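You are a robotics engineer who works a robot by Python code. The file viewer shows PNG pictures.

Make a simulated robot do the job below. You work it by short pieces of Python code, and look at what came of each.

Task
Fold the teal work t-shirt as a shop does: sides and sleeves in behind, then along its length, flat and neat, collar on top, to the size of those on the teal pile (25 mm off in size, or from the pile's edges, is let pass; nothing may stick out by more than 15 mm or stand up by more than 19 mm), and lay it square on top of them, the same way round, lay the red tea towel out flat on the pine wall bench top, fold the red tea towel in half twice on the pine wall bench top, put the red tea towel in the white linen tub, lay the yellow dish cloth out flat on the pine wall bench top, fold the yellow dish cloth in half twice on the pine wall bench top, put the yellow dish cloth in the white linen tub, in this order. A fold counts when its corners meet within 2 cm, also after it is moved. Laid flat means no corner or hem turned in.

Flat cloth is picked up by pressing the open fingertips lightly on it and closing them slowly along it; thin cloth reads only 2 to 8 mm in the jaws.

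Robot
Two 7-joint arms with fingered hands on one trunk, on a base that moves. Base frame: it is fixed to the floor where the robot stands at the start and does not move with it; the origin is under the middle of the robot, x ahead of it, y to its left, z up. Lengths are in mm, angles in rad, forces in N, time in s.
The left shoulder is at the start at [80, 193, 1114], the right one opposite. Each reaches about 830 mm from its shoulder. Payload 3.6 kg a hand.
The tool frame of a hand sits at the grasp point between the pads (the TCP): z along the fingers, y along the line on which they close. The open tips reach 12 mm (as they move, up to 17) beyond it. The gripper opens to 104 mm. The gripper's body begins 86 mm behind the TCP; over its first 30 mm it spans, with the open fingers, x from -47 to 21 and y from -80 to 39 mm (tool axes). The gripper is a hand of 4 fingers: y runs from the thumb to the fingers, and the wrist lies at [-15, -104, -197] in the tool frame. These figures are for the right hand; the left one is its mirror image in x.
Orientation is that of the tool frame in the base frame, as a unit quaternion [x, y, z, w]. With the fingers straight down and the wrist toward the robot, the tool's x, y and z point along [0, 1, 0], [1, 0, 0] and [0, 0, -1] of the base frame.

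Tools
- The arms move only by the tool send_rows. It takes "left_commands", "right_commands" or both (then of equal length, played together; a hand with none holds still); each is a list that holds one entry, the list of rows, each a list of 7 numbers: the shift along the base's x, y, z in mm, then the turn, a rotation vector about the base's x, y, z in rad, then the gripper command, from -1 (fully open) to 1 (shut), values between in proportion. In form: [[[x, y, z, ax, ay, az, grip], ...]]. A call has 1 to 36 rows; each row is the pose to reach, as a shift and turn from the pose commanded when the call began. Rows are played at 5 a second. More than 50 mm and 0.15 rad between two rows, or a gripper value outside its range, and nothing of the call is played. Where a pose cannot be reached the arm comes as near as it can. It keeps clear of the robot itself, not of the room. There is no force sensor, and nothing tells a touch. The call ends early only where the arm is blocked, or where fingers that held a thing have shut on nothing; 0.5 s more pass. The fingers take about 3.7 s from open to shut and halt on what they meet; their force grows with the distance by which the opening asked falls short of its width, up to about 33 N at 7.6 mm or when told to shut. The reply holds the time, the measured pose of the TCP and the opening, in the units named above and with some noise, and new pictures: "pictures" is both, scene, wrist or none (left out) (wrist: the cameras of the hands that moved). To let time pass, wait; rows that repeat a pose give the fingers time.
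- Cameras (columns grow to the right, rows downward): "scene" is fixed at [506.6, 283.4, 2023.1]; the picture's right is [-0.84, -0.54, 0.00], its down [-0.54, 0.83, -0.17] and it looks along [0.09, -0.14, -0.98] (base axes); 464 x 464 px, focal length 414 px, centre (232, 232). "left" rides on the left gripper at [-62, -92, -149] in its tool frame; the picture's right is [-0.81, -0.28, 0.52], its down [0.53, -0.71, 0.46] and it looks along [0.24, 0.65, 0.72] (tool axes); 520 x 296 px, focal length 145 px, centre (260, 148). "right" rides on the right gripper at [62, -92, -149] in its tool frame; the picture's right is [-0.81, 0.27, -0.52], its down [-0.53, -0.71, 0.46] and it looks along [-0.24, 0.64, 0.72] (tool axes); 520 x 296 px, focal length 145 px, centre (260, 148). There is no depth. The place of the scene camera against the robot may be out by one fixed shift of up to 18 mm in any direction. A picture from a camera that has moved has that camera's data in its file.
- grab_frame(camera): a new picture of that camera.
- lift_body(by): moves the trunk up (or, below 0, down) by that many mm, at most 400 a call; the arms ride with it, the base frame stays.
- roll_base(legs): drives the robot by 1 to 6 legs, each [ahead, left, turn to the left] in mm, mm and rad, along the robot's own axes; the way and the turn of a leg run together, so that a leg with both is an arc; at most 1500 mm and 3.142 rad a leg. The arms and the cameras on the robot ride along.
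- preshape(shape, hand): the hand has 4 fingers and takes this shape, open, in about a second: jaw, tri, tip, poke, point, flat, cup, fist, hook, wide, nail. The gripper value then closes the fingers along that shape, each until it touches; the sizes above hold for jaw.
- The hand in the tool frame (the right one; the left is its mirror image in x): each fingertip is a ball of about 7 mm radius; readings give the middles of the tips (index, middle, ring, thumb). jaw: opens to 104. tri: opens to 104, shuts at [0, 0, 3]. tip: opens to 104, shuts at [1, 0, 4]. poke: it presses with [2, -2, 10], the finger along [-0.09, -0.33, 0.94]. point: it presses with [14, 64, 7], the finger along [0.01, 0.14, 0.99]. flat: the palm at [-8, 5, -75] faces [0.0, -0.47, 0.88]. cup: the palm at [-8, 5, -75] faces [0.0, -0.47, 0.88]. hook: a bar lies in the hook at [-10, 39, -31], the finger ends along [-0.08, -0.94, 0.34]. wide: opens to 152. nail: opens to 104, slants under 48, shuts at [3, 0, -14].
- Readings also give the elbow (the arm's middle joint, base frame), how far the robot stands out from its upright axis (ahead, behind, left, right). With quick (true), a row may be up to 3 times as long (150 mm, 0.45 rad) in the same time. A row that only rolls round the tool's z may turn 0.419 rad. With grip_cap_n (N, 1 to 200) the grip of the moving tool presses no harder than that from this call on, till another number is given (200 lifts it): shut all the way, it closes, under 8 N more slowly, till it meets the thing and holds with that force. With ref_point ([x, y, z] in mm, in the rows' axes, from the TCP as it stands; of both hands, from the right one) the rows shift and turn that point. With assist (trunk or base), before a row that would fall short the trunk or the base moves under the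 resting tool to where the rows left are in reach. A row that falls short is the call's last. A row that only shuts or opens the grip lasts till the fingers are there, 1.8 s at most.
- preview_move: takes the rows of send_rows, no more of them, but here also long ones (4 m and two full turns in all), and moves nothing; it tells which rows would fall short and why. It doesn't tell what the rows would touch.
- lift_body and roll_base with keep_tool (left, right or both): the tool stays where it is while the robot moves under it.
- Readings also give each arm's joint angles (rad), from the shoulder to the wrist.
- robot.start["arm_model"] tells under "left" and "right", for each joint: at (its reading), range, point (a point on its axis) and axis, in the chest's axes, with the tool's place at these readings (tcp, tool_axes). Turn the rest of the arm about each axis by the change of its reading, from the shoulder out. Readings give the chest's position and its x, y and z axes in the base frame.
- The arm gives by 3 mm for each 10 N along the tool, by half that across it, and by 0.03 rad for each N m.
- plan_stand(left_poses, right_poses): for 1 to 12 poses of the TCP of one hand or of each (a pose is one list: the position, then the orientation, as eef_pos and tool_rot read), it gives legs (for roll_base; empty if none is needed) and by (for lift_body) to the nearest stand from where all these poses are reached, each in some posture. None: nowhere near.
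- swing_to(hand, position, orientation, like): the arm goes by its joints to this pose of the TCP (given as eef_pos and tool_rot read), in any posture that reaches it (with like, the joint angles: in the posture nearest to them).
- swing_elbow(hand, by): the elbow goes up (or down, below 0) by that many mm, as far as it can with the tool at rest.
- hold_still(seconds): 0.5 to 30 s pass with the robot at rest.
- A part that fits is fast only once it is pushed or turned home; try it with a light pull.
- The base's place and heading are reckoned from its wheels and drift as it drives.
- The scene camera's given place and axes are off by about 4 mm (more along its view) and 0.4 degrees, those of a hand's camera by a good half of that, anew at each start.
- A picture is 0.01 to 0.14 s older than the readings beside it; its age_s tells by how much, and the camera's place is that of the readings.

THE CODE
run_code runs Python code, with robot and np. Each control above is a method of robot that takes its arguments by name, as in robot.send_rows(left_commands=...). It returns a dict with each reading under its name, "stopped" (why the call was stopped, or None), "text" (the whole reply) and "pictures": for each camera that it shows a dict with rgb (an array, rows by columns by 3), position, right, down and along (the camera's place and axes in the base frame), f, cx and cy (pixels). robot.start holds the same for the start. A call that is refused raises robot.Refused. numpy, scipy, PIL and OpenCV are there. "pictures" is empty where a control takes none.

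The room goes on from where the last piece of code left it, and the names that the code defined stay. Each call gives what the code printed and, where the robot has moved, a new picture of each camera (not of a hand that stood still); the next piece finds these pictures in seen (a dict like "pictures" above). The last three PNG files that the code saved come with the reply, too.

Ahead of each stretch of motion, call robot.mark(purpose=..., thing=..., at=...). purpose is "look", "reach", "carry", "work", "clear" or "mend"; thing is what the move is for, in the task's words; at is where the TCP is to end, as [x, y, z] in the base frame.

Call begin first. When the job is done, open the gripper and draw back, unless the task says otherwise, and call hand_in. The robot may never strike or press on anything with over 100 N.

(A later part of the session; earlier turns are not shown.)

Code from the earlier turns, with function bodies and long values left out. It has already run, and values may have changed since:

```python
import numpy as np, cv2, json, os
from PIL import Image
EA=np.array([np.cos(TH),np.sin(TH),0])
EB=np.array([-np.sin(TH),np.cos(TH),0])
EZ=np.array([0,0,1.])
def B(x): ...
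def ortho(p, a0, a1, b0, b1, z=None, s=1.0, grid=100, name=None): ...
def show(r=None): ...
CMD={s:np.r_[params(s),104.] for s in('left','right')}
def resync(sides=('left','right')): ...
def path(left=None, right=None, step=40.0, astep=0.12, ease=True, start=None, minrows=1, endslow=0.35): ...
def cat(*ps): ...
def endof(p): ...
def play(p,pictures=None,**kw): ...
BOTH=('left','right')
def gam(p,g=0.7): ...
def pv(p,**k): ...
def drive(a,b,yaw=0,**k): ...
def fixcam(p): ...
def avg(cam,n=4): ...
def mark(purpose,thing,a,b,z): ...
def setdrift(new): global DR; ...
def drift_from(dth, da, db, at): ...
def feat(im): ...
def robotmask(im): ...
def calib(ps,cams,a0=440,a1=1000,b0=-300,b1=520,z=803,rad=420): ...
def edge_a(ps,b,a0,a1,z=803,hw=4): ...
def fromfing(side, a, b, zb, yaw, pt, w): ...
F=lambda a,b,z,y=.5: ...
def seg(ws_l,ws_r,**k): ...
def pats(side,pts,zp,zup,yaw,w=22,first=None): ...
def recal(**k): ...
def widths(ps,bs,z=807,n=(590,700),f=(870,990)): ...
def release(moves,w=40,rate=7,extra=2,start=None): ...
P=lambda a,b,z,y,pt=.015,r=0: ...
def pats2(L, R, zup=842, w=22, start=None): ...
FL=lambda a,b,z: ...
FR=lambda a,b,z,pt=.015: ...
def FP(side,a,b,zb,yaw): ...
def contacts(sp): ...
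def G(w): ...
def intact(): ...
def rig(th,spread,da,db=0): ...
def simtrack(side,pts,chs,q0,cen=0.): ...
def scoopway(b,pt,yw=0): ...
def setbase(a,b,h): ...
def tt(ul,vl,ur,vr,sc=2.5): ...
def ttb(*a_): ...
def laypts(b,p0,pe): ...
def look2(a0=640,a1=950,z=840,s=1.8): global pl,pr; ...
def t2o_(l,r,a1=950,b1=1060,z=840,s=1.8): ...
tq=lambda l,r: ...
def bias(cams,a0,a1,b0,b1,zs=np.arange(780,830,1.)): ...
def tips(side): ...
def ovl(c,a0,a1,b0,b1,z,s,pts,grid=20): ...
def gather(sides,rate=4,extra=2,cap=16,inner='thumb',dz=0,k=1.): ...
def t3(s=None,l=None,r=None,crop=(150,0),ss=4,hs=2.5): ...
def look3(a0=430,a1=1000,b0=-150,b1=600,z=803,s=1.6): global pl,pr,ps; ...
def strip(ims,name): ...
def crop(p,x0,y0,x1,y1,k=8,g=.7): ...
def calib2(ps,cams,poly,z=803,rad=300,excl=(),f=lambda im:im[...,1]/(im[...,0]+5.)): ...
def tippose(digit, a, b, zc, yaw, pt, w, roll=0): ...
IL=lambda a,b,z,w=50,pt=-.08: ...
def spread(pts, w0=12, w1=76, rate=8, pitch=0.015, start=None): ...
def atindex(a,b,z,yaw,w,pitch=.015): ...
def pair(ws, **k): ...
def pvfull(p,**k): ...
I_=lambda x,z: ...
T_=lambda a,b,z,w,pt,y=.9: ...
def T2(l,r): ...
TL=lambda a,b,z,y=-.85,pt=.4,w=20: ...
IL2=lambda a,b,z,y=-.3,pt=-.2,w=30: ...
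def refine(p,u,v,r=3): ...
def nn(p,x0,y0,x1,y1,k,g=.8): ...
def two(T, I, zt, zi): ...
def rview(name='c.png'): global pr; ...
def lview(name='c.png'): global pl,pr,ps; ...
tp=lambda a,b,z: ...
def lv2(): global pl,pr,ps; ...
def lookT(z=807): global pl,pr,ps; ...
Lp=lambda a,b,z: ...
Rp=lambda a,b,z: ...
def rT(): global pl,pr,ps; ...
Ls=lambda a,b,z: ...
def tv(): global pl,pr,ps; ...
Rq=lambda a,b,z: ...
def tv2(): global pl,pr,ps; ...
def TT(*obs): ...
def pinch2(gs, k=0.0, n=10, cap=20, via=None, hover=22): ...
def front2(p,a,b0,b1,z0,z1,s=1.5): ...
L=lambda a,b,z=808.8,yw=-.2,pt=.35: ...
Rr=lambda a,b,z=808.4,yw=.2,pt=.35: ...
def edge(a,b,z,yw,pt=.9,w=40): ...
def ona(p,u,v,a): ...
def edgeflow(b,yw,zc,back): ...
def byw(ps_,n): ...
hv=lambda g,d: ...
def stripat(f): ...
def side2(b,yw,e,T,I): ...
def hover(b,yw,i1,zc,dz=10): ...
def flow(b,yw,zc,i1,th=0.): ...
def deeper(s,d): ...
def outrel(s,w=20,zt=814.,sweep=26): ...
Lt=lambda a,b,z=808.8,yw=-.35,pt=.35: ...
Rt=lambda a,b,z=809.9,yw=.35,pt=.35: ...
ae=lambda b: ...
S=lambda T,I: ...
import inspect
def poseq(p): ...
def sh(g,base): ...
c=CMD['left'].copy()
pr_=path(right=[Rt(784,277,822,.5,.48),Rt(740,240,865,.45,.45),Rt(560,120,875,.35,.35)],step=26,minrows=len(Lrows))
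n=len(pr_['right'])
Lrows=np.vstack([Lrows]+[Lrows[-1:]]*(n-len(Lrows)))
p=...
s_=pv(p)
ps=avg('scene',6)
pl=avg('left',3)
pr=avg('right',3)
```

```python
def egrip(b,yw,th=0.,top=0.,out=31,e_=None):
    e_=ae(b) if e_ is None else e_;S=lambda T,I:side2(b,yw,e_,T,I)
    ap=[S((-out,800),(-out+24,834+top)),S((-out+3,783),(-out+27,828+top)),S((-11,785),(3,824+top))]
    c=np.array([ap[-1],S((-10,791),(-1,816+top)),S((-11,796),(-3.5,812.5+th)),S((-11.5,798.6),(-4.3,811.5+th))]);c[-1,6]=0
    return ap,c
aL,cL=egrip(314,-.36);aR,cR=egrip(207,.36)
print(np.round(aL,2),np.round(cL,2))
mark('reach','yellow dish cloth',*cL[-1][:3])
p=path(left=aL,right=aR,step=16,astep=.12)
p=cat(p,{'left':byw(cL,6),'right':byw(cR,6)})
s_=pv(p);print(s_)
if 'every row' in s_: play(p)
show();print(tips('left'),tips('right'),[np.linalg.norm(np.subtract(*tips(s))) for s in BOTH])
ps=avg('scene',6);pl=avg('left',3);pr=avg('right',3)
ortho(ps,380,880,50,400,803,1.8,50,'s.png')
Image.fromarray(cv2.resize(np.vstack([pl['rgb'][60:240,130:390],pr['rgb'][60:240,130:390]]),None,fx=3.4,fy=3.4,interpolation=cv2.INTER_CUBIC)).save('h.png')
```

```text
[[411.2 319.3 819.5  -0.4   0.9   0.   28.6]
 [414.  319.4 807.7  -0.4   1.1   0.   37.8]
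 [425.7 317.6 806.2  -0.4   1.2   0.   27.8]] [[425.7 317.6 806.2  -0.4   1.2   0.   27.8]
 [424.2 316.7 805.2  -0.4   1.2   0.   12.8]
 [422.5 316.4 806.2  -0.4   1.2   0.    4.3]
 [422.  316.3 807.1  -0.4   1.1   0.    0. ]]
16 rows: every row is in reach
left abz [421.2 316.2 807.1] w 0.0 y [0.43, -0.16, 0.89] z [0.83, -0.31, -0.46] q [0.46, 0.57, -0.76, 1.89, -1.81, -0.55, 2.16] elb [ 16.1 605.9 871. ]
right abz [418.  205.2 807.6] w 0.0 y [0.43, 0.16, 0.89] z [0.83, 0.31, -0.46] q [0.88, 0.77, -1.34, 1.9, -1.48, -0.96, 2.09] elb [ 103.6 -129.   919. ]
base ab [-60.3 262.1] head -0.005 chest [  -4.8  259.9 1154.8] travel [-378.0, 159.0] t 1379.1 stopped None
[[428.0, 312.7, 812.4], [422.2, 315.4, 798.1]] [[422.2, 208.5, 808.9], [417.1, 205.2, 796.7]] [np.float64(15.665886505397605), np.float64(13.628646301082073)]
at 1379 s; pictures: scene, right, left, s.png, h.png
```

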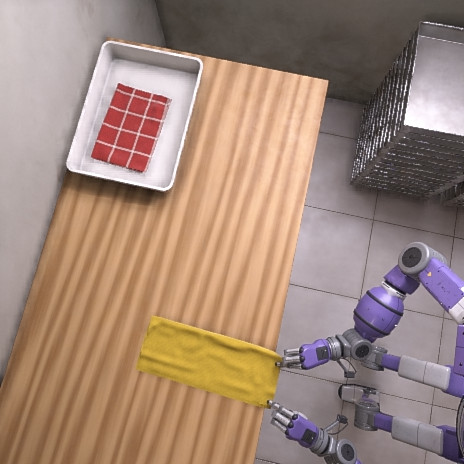

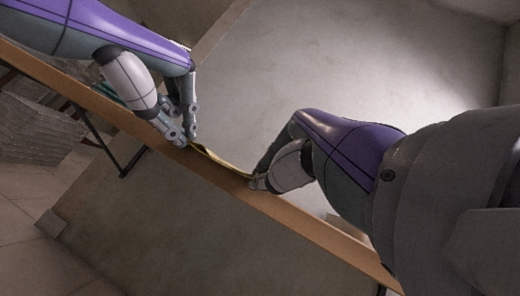

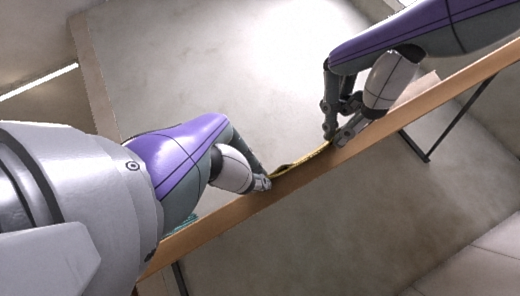

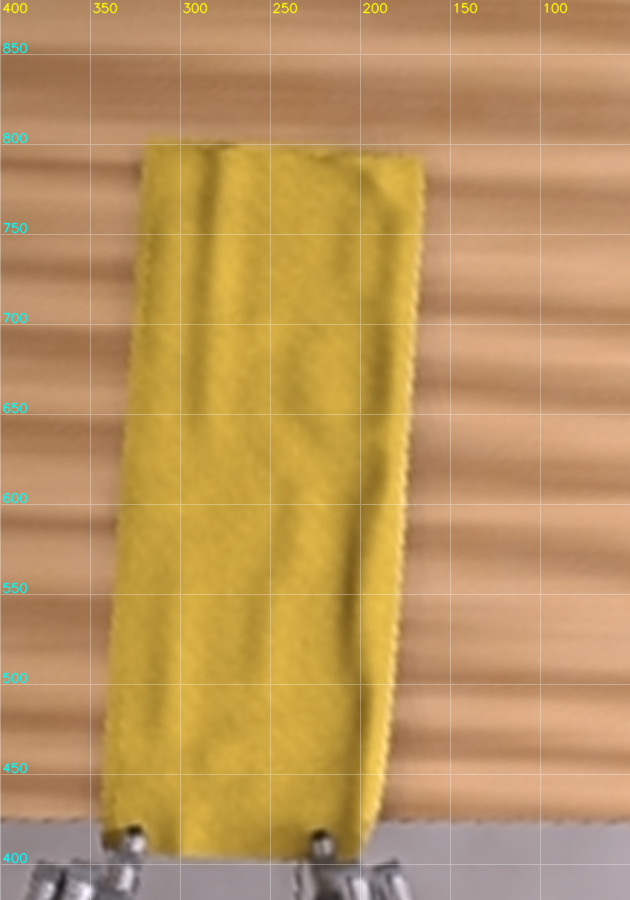

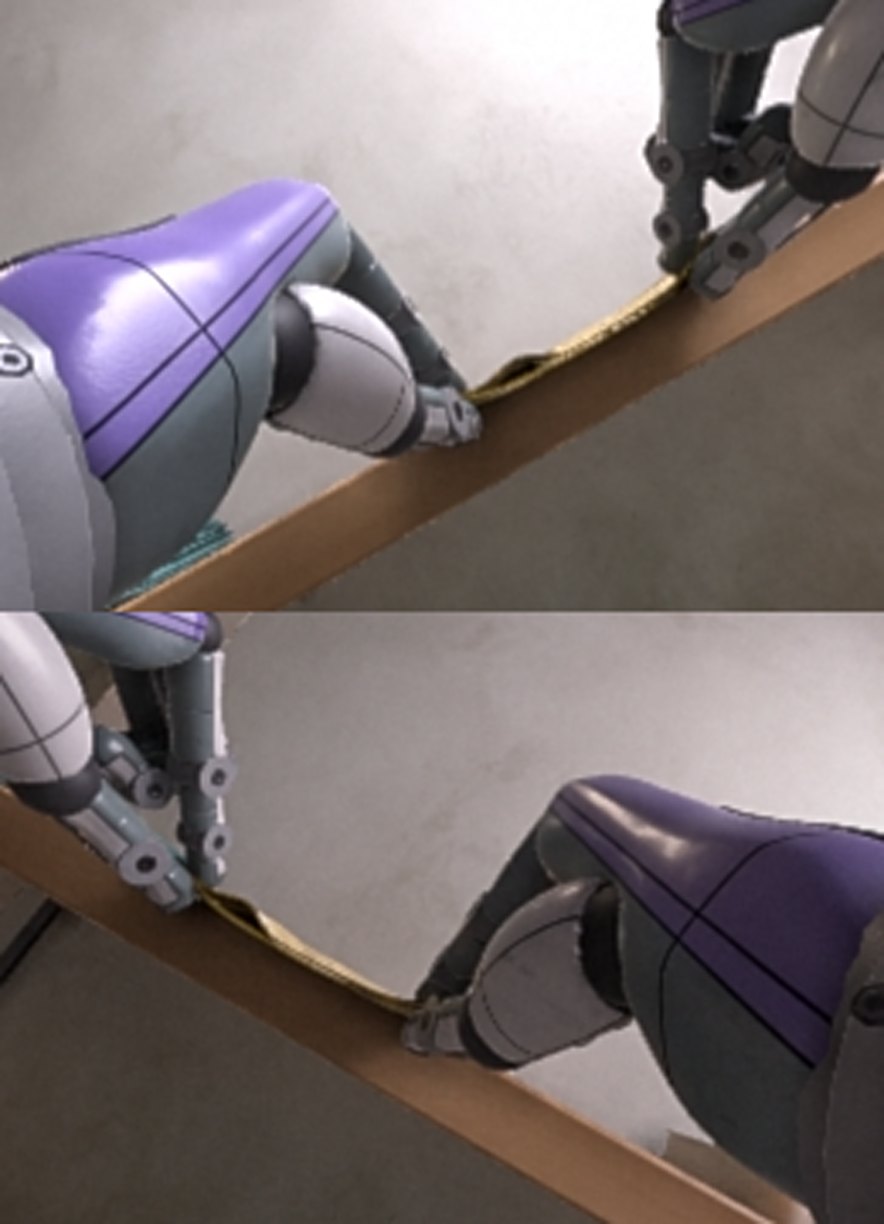

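```python
mark('work','yellow dish cloth',790,289,820)
L0=CMD['left'].copy();R0_=CMD['right'].copy()
def both(a,db,z,pt,da=0,yw=.36):
    return (a+da,L0[1]+db-(2.2*(1.13-pt)/1.13),z,-yw,pt,0,0),(a-3-da,R0_[1]+db+(1.5*(1.13-pt)/1.13),z,yw,pt,0,0)
ws=[both(421,0,822,1.05),both(442,-1.5,872,.7),both(500,-5,937,.2)]
p=path(left=[w[0] for w in ws],right=[w[1] for w in ws],step=20,astep=.11)
s_=pv(p);print(s_)
if 'every row' in s_: play(p)
show();print([round(np.linalg.norm(np.subtract(*tips(s))),1) for s in BOTH])
ps=avg('scene',6);pl=avg('left',3);pr=avg('right',3)
ortho(ps,380,880,50,400,803,1.8,50,'s.png')
Image.fromarray(cv2.resize(np.vstack([pl['rgb'],pr['rgb']]),None,fx=2,fy=2,interpolation=cv2.INTER_CUBIC)).save('h.png')
```

```text
11 rows: every row is in reach
left abz [499.1 309.2 936.8] w 0.0 y [0.92, -0.34, 0.2] z [0.19, -0.07, -0.98] q [1.44, 0.58, -0.88, 2.02, 0.59, -1.4, 0.71] elb [240.7 603.1 991. ]
right abz [496.1 201.4 937.7] w 0.0 y [0.92, 0.34, 0.2] z [0.19, 0.07, -0.98] q [1.72, 0.73, -1.23, 2.04, 0.7, -1.22, 0.93] elb [ 249.2 -121.5 1061. ]
base ab [-60.3 262.1] head -0.005 chest [  -4.7  260.1 1153.6] travel [-378.0, 159.0] t 1382.0 stopped None
[np.float64(12.6), np.float64(12.0)]
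at 1382 s; pictures: scene, right, left, s.png, h.png
```

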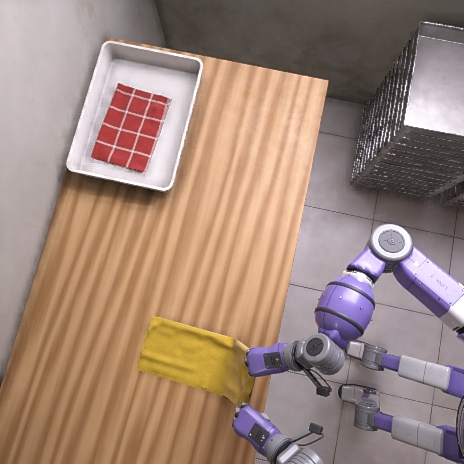

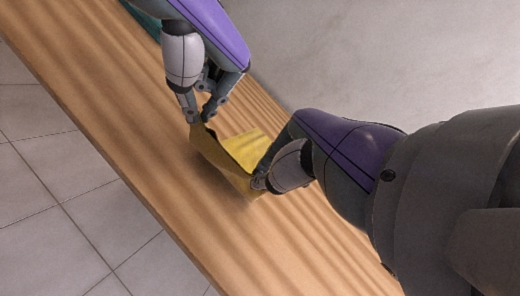

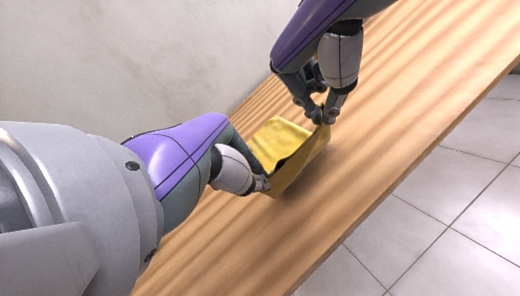

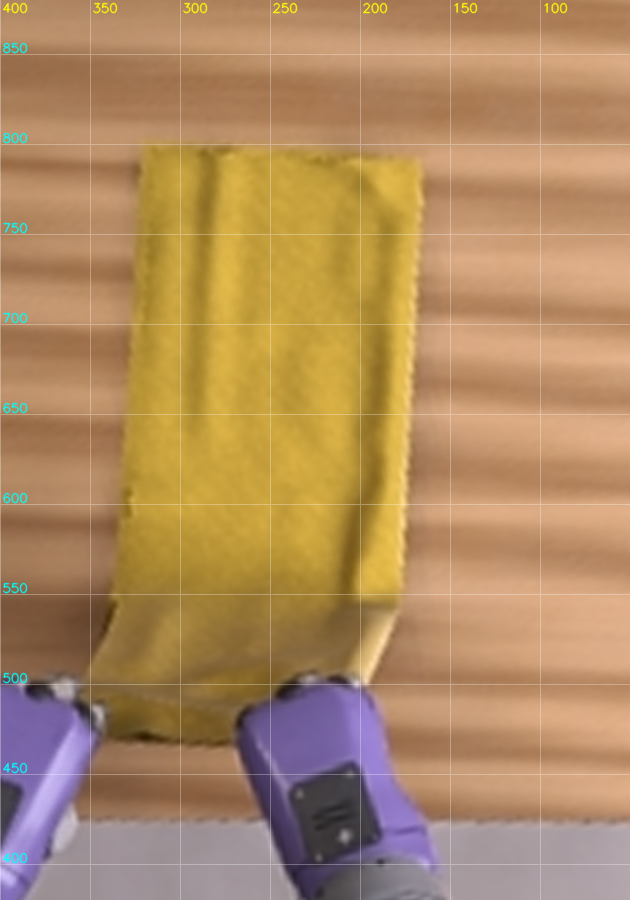

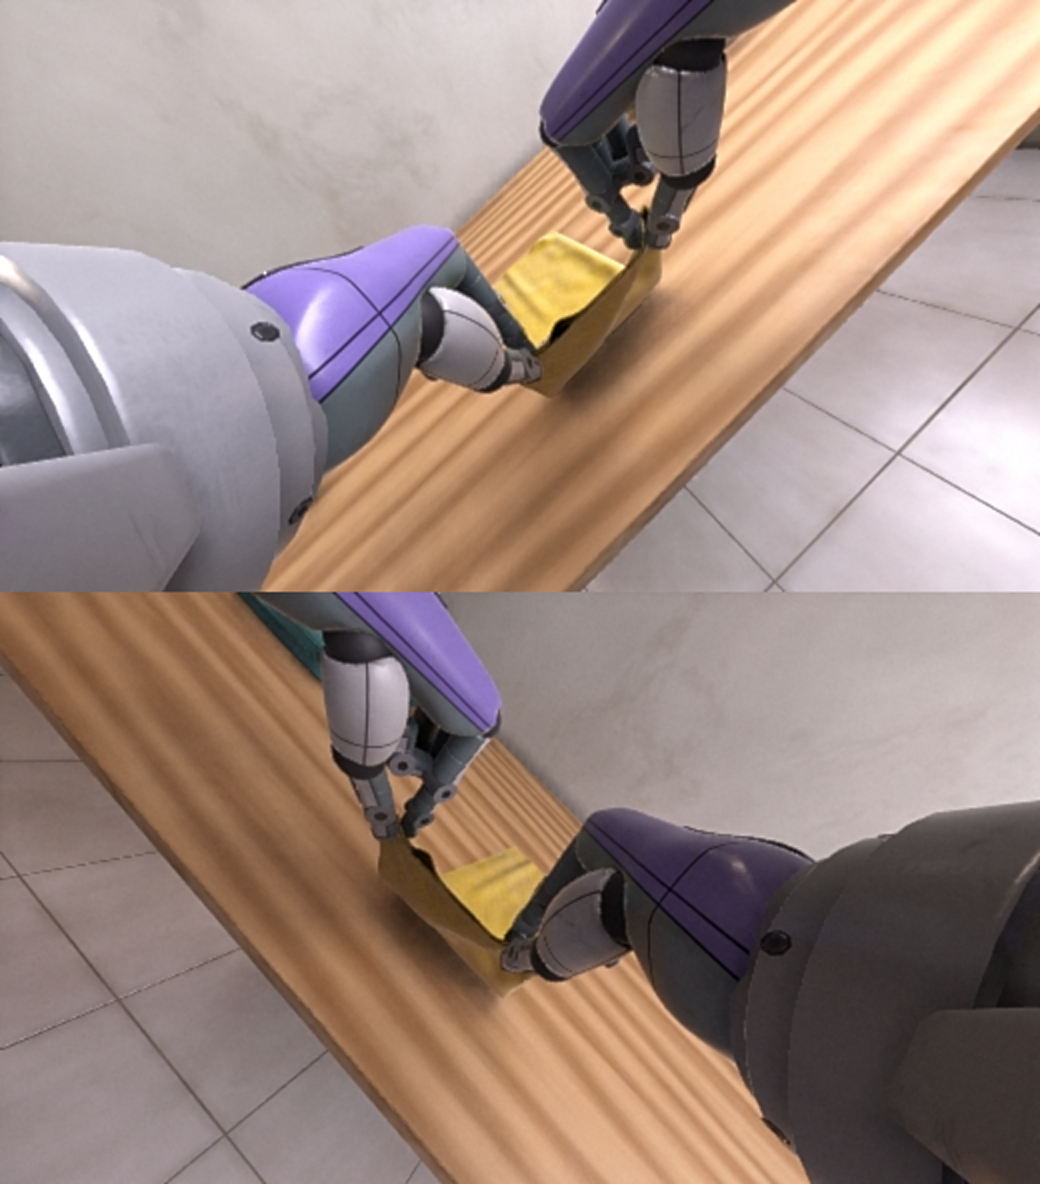

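```python
ws=[both(518,-6,955,.15),both(535,-7,968,.12)]
p=path(left=[w[0] for w in ws],right=[w[1] for w in ws],step=18,astep=.11)
s_=pv(p);print(s_)
if 'every row' in s_: play(p)
drive(78,252)
show();print([round(np.linalg.norm(np.subtract(*tips(s))),1) for s in BOTH])
ps=avg('scene',6);pl=avg('left',3);pr=avg('right',3)
ortho(ps,380,880,50,400,803,1.8,50,'s.png')
Image.fromarray(np.hstack([ortho(pl,560,860,120,370,804,2.4,50),ortho(pr,560,860,120,370,804,2.4,50)])).save('r.png')
Image.fromarray(cv2.resize(np.vstack([pl['rgb'],pr['rgb']]),None,fx=2,fy=2,interpolation=cv2.INTER_CUBIC)).save('h.png')
```

```text
5 rows: every row is in reach
left abz [673.6 300.2 968.5] w 0.0 y [0.93, -0.34, 0.12] z [0.11, -0.05, -0.99] q [1.58, 0.48, -0.86, 1.81, 0.72, -1.46, 0.61] elb [ 410.9  570.1 1020. ]
right abz [671.  192.7 968.8] w 0.0 y [0.93, 0.35, 0.12] z [0.12, 0.04, -0.99] q [1.84, 0.65, -1.22, 1.84, 0.89, -1.25, 0.79] elb [ 411.8 -108.1 1088. ]
base ab [ 80.5 246.7] head 0.002 chest [ 134.8  251.  1154.6] travel [-378.0, 158.0] t 1385.6 stopped None
[np.float64(12.6), np.float64(13.5)]
at 1386 s; pictures: scene, right, left, s.png, r.png, h.png
```

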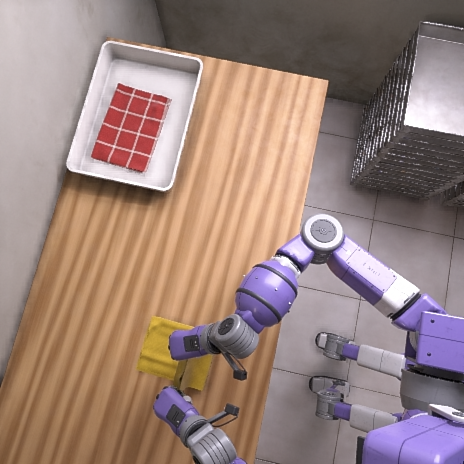

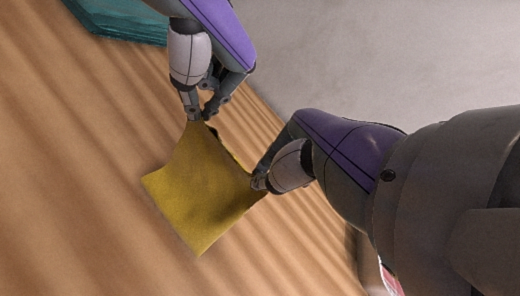

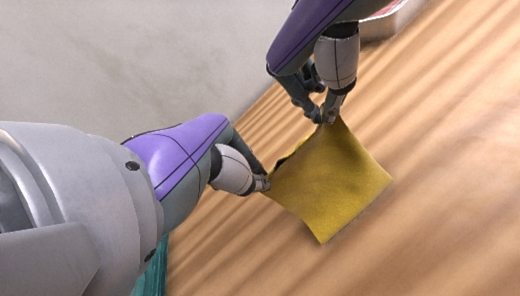

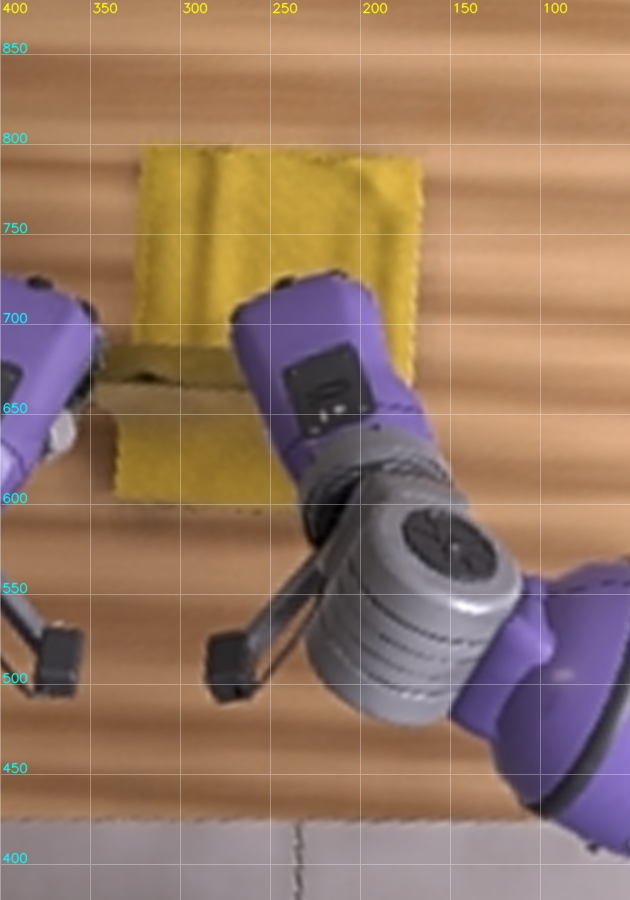

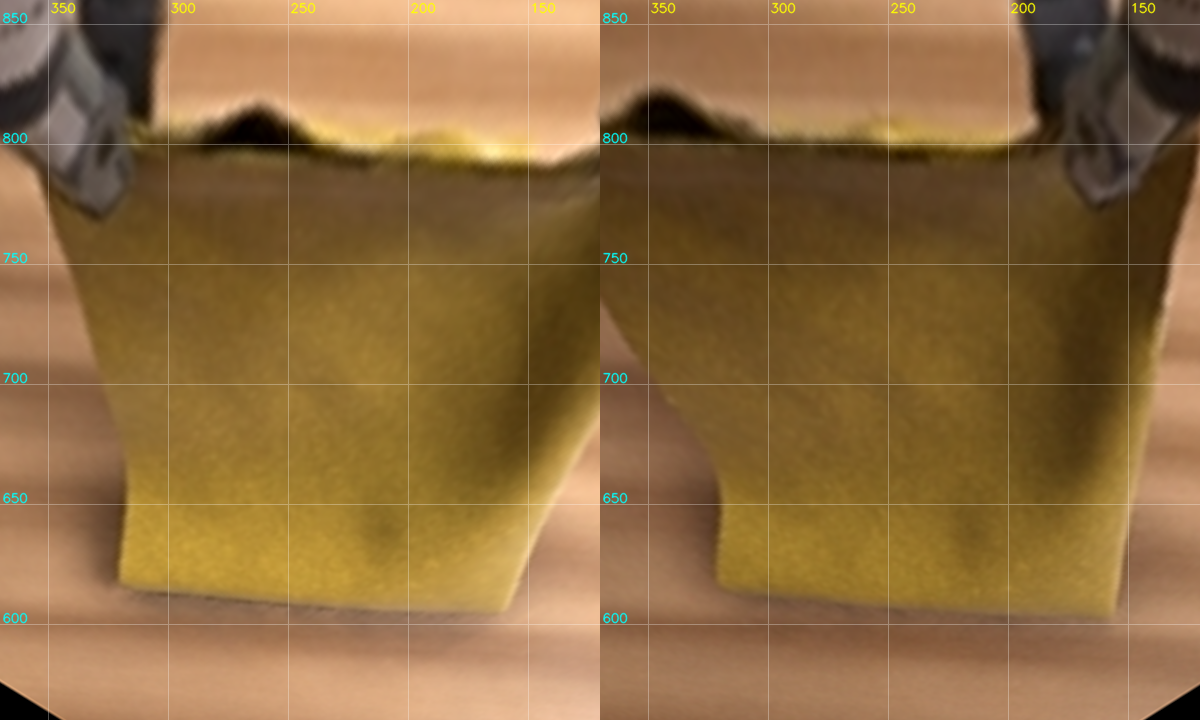

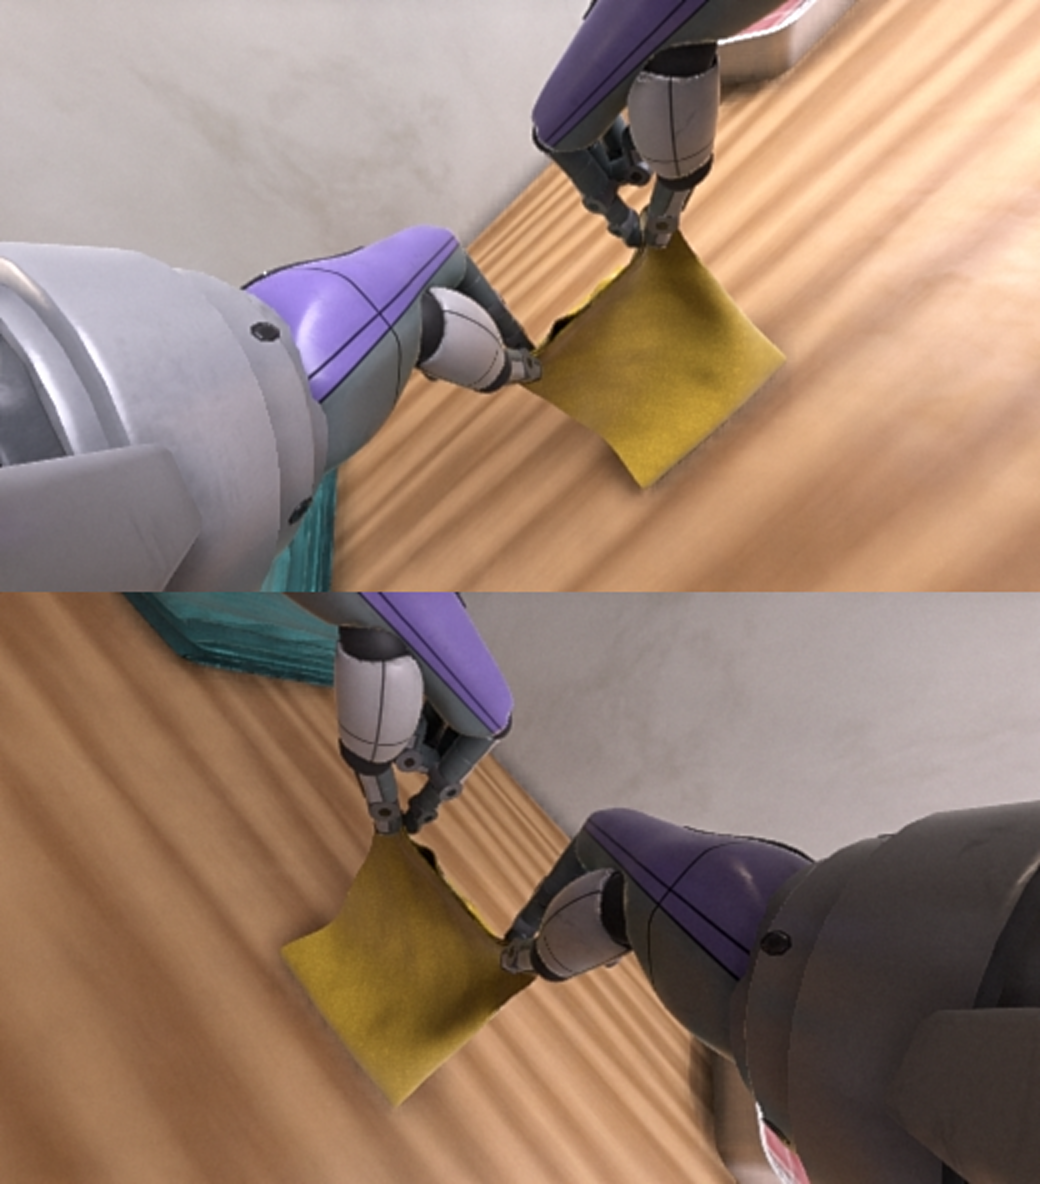

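```python
p=path(left=[(722,296,932,-.38,.08,0,0),(765,292,874,-.4,.05,0,0),(787,289.5,822,-.4,.05,0,0)],right=[(716,188,932,.34,.08,0,0),(758,184,874,.32,.05,0,0),(780,181,823,.32,.05,0,0)],step=20,astep=.11,endslow=.3)
s_=pv(p);print(s_)
if 'every row' in s_: play(p)
show();print([round(np.linalg.norm(np.subtract(*tips(s))),1) for s in BOTH])
ps=avg('scene',6);pl=avg('left',3);pr=avg('right',3)
ortho(ps,560,880,100,400,803,2.5,50,'s.png')
Image.fromarray(np.hstack([ortho(pl,600,860,120,350,805,2.6,50),ortho(pr,600,860,120,350,805,2.6,50)])).save('r.png')
Image.fromarray(cv2.resize(np.vstack([pl['rgb'],pr['rgb']]),None,fx=2,fy=2,interpolation=cv2.INTER_CUBIC)).save('h.png')
```

```text
12 rows: every row is in reach
left abz [787.3 289.1 821.9] w 0.0 y [0.92, -0.39, 0.05] z [0.04, -0.02, -1.0] q [1.58, 0.19, -0.92, 0.95, 0.73, -0.98, 0.19] elb [ 432.1  480.9 1008. ]
right abz [780.6 182.  823.6] w 0.0 y [0.95, 0.31, 0.05] z [0.05, 0.02, -1.0] q [1.71, 0.37, -1.29, 1.09, 0.9, -0.88, 0.47] elb [ 435.9  -27.5 1039. ]
base ab [ 80.8 246.6] head 0.002 chest [ 135.5  251.1 1154.5] travel [-378.0, 158.0] t 1388.5 stopped None
[np.float64(12.6), np.float64(13.4)]
at 1389 s; pictures: scene, right, left, s.png, r.png, h.png
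```

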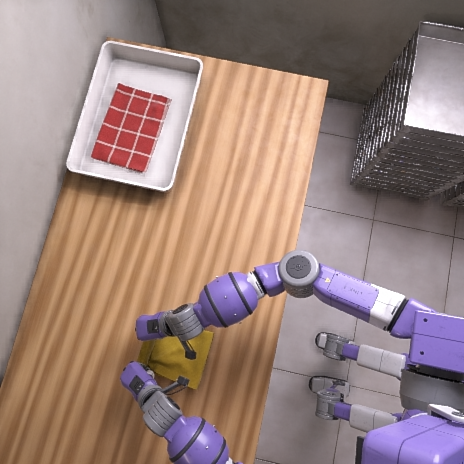

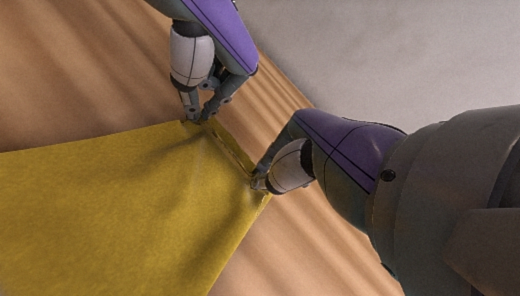

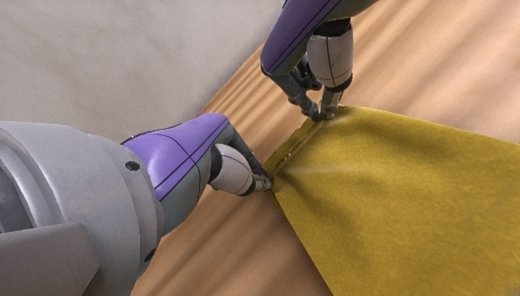

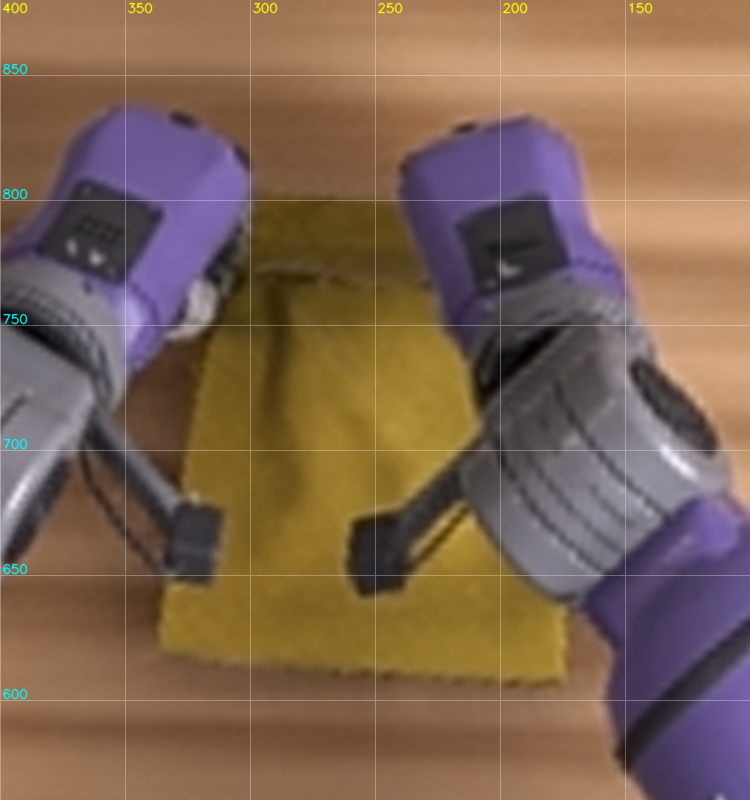

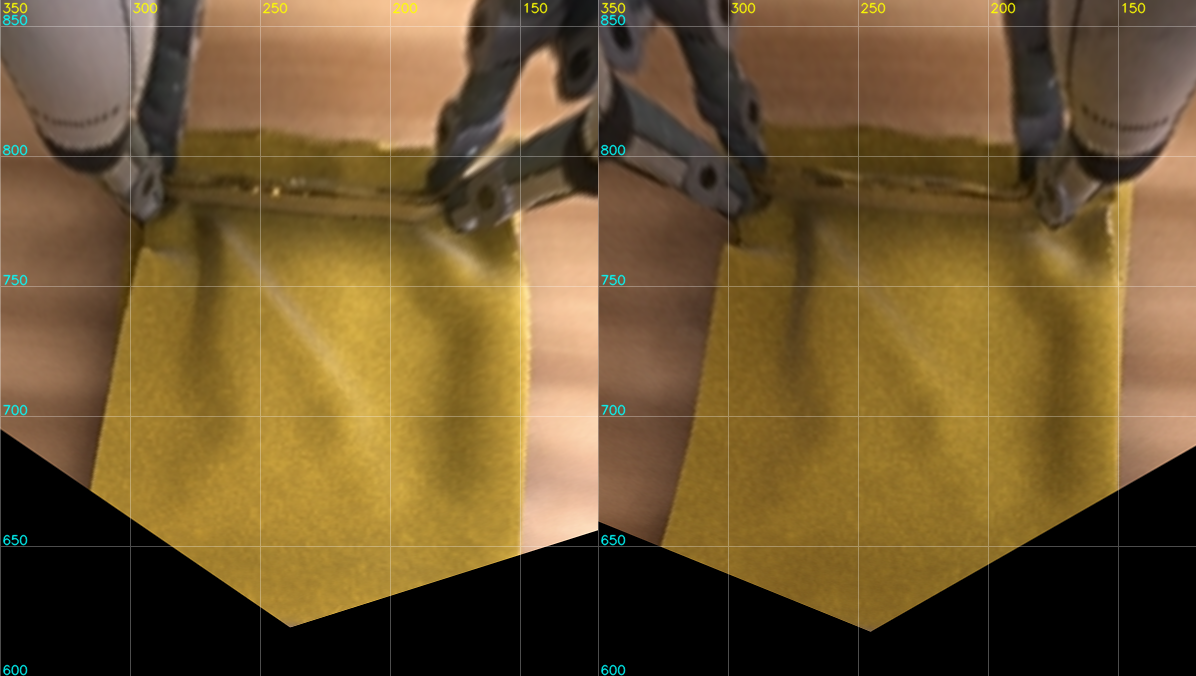

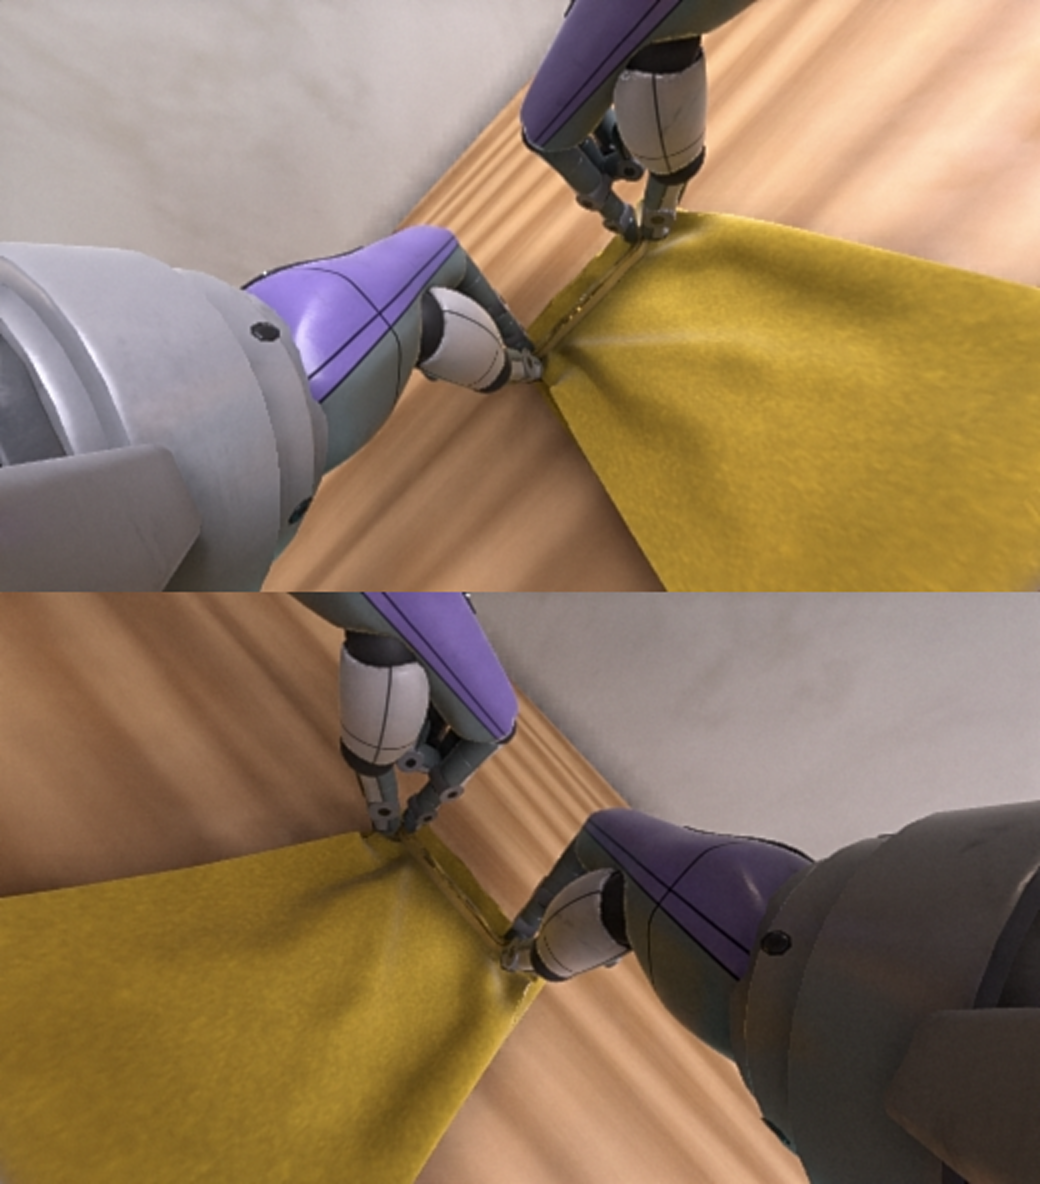

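```python
mark('clear','yellow dish cloth',800,290,860)
e={s:CMD[s].copy() for s in BOTH}
p={'left':outrel('left',20,816.5,26),'right':outrel('right',20,817.5,26)}
p=cat(p,path(left=[(760,345,890,-.4,.35,0,22)],right=[(750,110,890,.4,.35,0,22)],step=32,start=endof(p)))
s_=pv(p);print(s_)
if 'every row' in s_: play(p)
show()
ps=avg('scene',6);pl=avg('left',3);pr=avg('right',3)
ortho(ps,560,880,100,400,805,2.5,50,'s.png')
Image.fromarray(np.hstack([ortho(pl,600,860,120,350,807,2.6,50),ortho(pr,600,860,120,350,807,2.6,50)])).save('r.png')
Image.fromarray(cv2.resize(np.vstack([pl['rgb'],pr['rgb']]),None,fx=2,fy=2,interpolation=cv2.INTER_CUBIC)).save('h.png')
```

```text
14 rows: every row is in reach
left abz [760.8 345.2 889.9] w 21.6 y [0.86, -0.37, 0.34] z [0.31, -0.14, -0.94] q [1.4, 0.53, -0.82, 1.53, 0.64, -0.88, 0.35] elb [380.2 583.3 980. ]
right abz [750.5 109.7 889.7] w 23.1 y [0.87, 0.37, 0.34] z [0.31, 0.13, -0.94] q [1.65, 0.79, -1.25, 1.58, 0.78, -0.66, 0.58] elb [ 373.6 -143.6 1049. ]
base ab [ 80.8 246.6] head 0.002 chest [ 135.7  251.1 1154.1] travel [-378.0, 158.0] t 1392.0 stopped None
at 1392 s; pictures: scene, right, left, s.png, r.png, h.png
```

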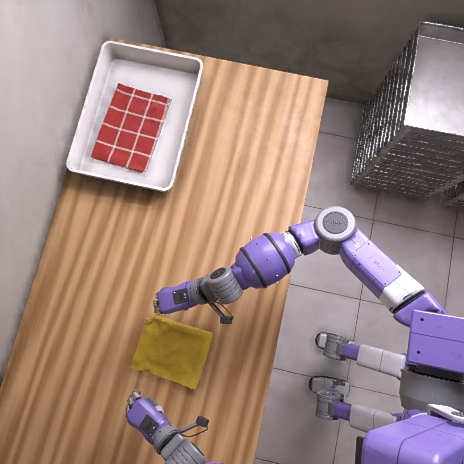

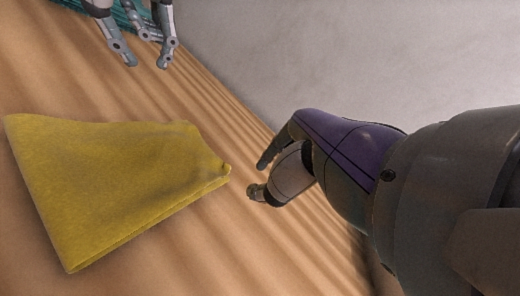

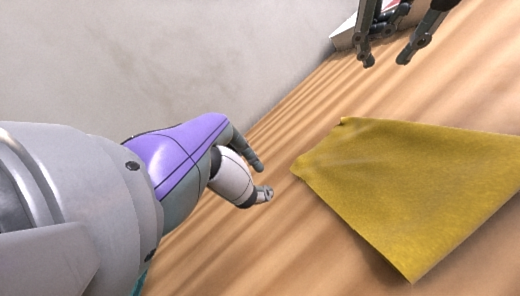

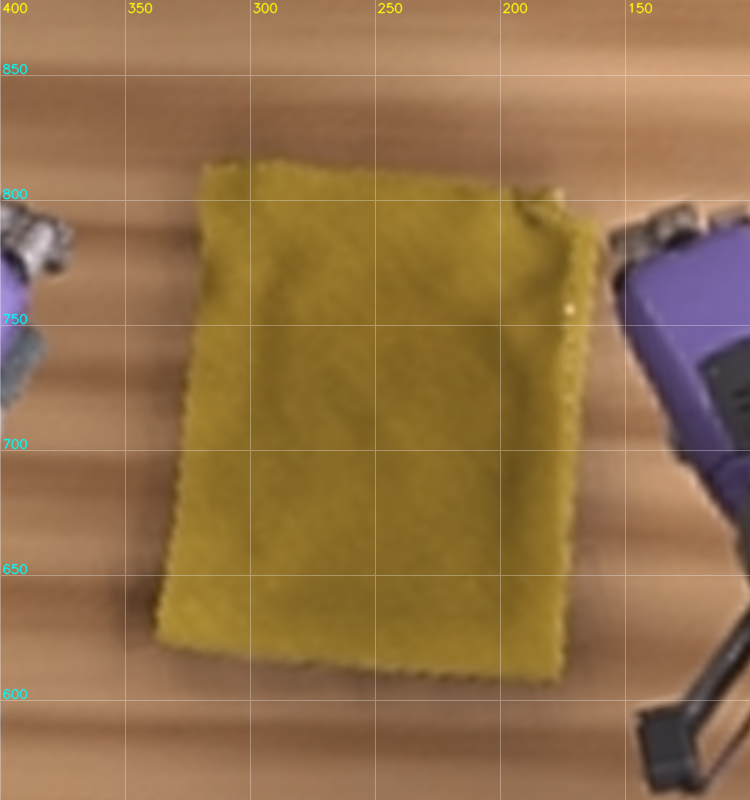

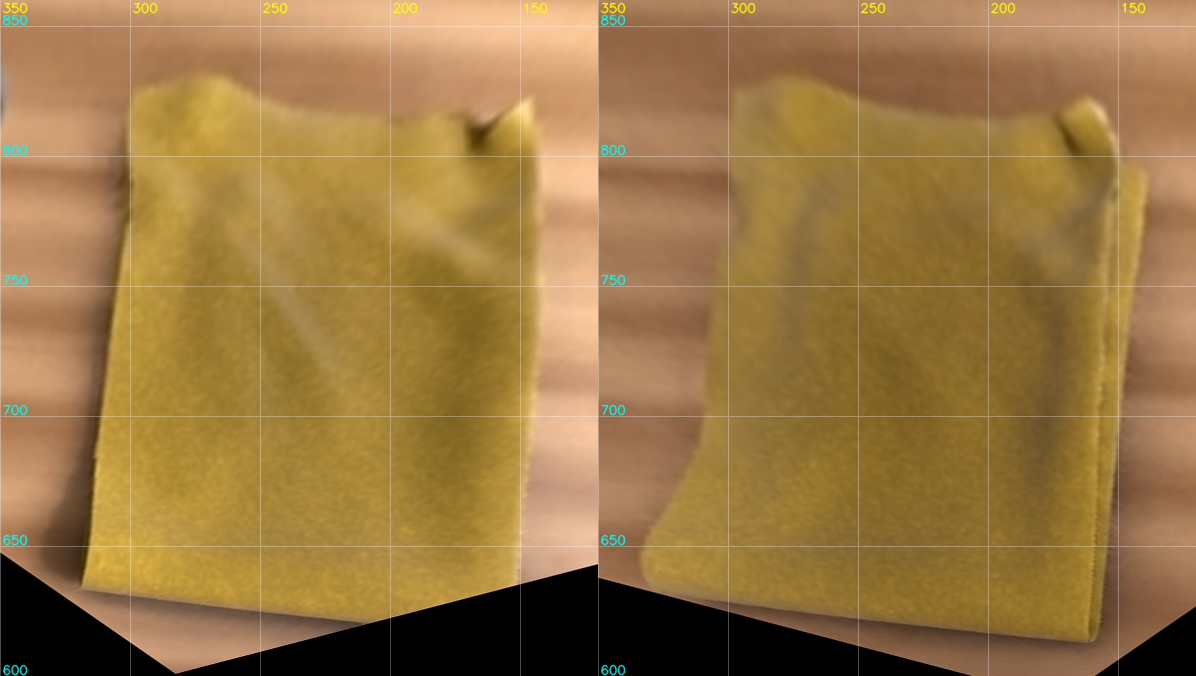

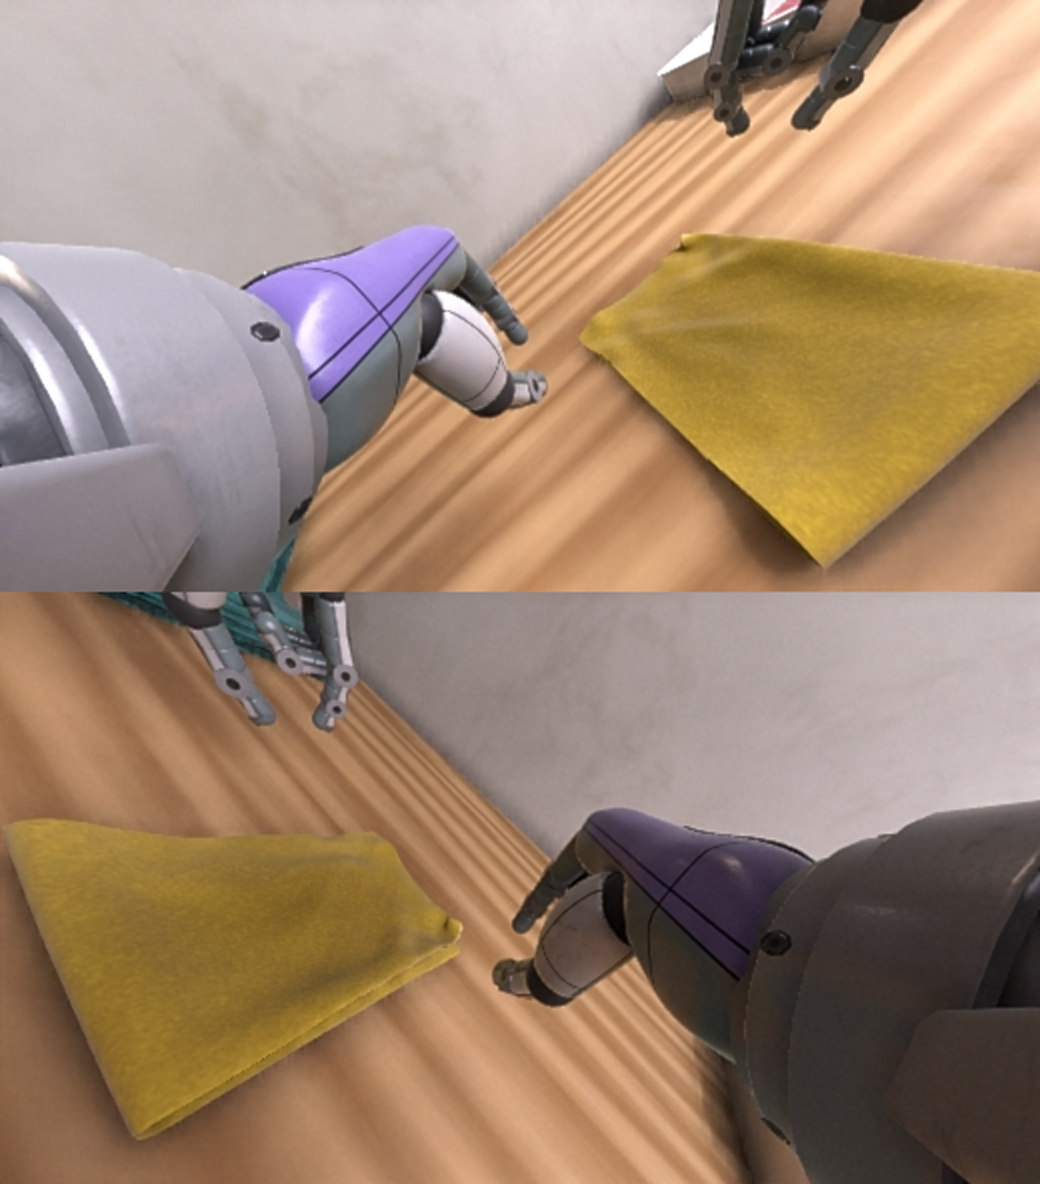

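```python
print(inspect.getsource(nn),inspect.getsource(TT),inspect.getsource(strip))
pl=avg('left',6);pr=avg('right',6)
strip([nn(pl,280,105,370,195,7,1),nn(pr,170,110,260,200,7,1)],'a.png')
strip([nn(pl,340,210,430,296,7,1),nn(pr,40,200,130,286,7,1)],'b.png')
def side(p,b,a0,a1,z0,z1,s):
    zz=z1-(np.arange(int((z1-z0)*s))+.5)/s;aa=a0+(np.arange(int((a1-a0)*s))+.5)/s;Aa,Zz=np.meshgrid(aa,zz)
    Bb=b(Aa)
    X=Aa[...,None]*EA+Bb[...,None]*EB+Zz[...,None]*EZ;d=X-p['position'];dd=d@p['along']
    u=p['cx']+p['f']*(d@p['right'])/dd-.5;v=p['cy']+p['f']*(d@p['down'])/dd-.5
    im=cv2.remap(gam(np.ascontiguousarray(p['rgb'])) if False else np.ascontiguousarray(p['rgb']),u.astype(np.float32),v.astype(np.float32),cv2.INTER_CUBIC)
    for z in range(int(np.ceil(z0/10))*10,int(z1),10):
        y=int((z1-z)*s);cv2.line(im,(0,y),(12,y),(255,255,255),1);cv2.putText(im,str(z),(14,y+4),0,.4,(0,255,255),1)
    for a in range(int(np.ceil(a0/50))*50,int(a1),50):
        x=int((a-a0)*s);cv2.line(im,(x,0),(x,12),(255,255,255),1);cv2.putText(im,str(a),(x+2,22),0,.4,(255,255,0),1)
    return im
fL=lambda A:321-(A-630)*.125;fR=lambda A:162-(A-615)*.06
Image.fromarray(np.vstack([side(pl,fL,590,850,780,840,4),side(pr,fL,590,850,780,840,4),side(pl,fR,590,850,780,840,4),side(pr,fR,590,850,780,840,4)])).save('c.png')
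print(B(pl['position']),B(pr['position']))
```

```text
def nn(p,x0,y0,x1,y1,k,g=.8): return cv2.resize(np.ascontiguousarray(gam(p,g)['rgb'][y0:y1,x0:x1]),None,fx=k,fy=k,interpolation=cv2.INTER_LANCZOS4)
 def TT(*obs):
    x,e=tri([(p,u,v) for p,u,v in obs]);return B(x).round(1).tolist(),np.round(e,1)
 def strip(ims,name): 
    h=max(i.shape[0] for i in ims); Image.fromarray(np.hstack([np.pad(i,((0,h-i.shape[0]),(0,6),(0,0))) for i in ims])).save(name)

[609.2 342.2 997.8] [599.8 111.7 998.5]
at 1392 s; pictures: a.png, b.png, c.png
```

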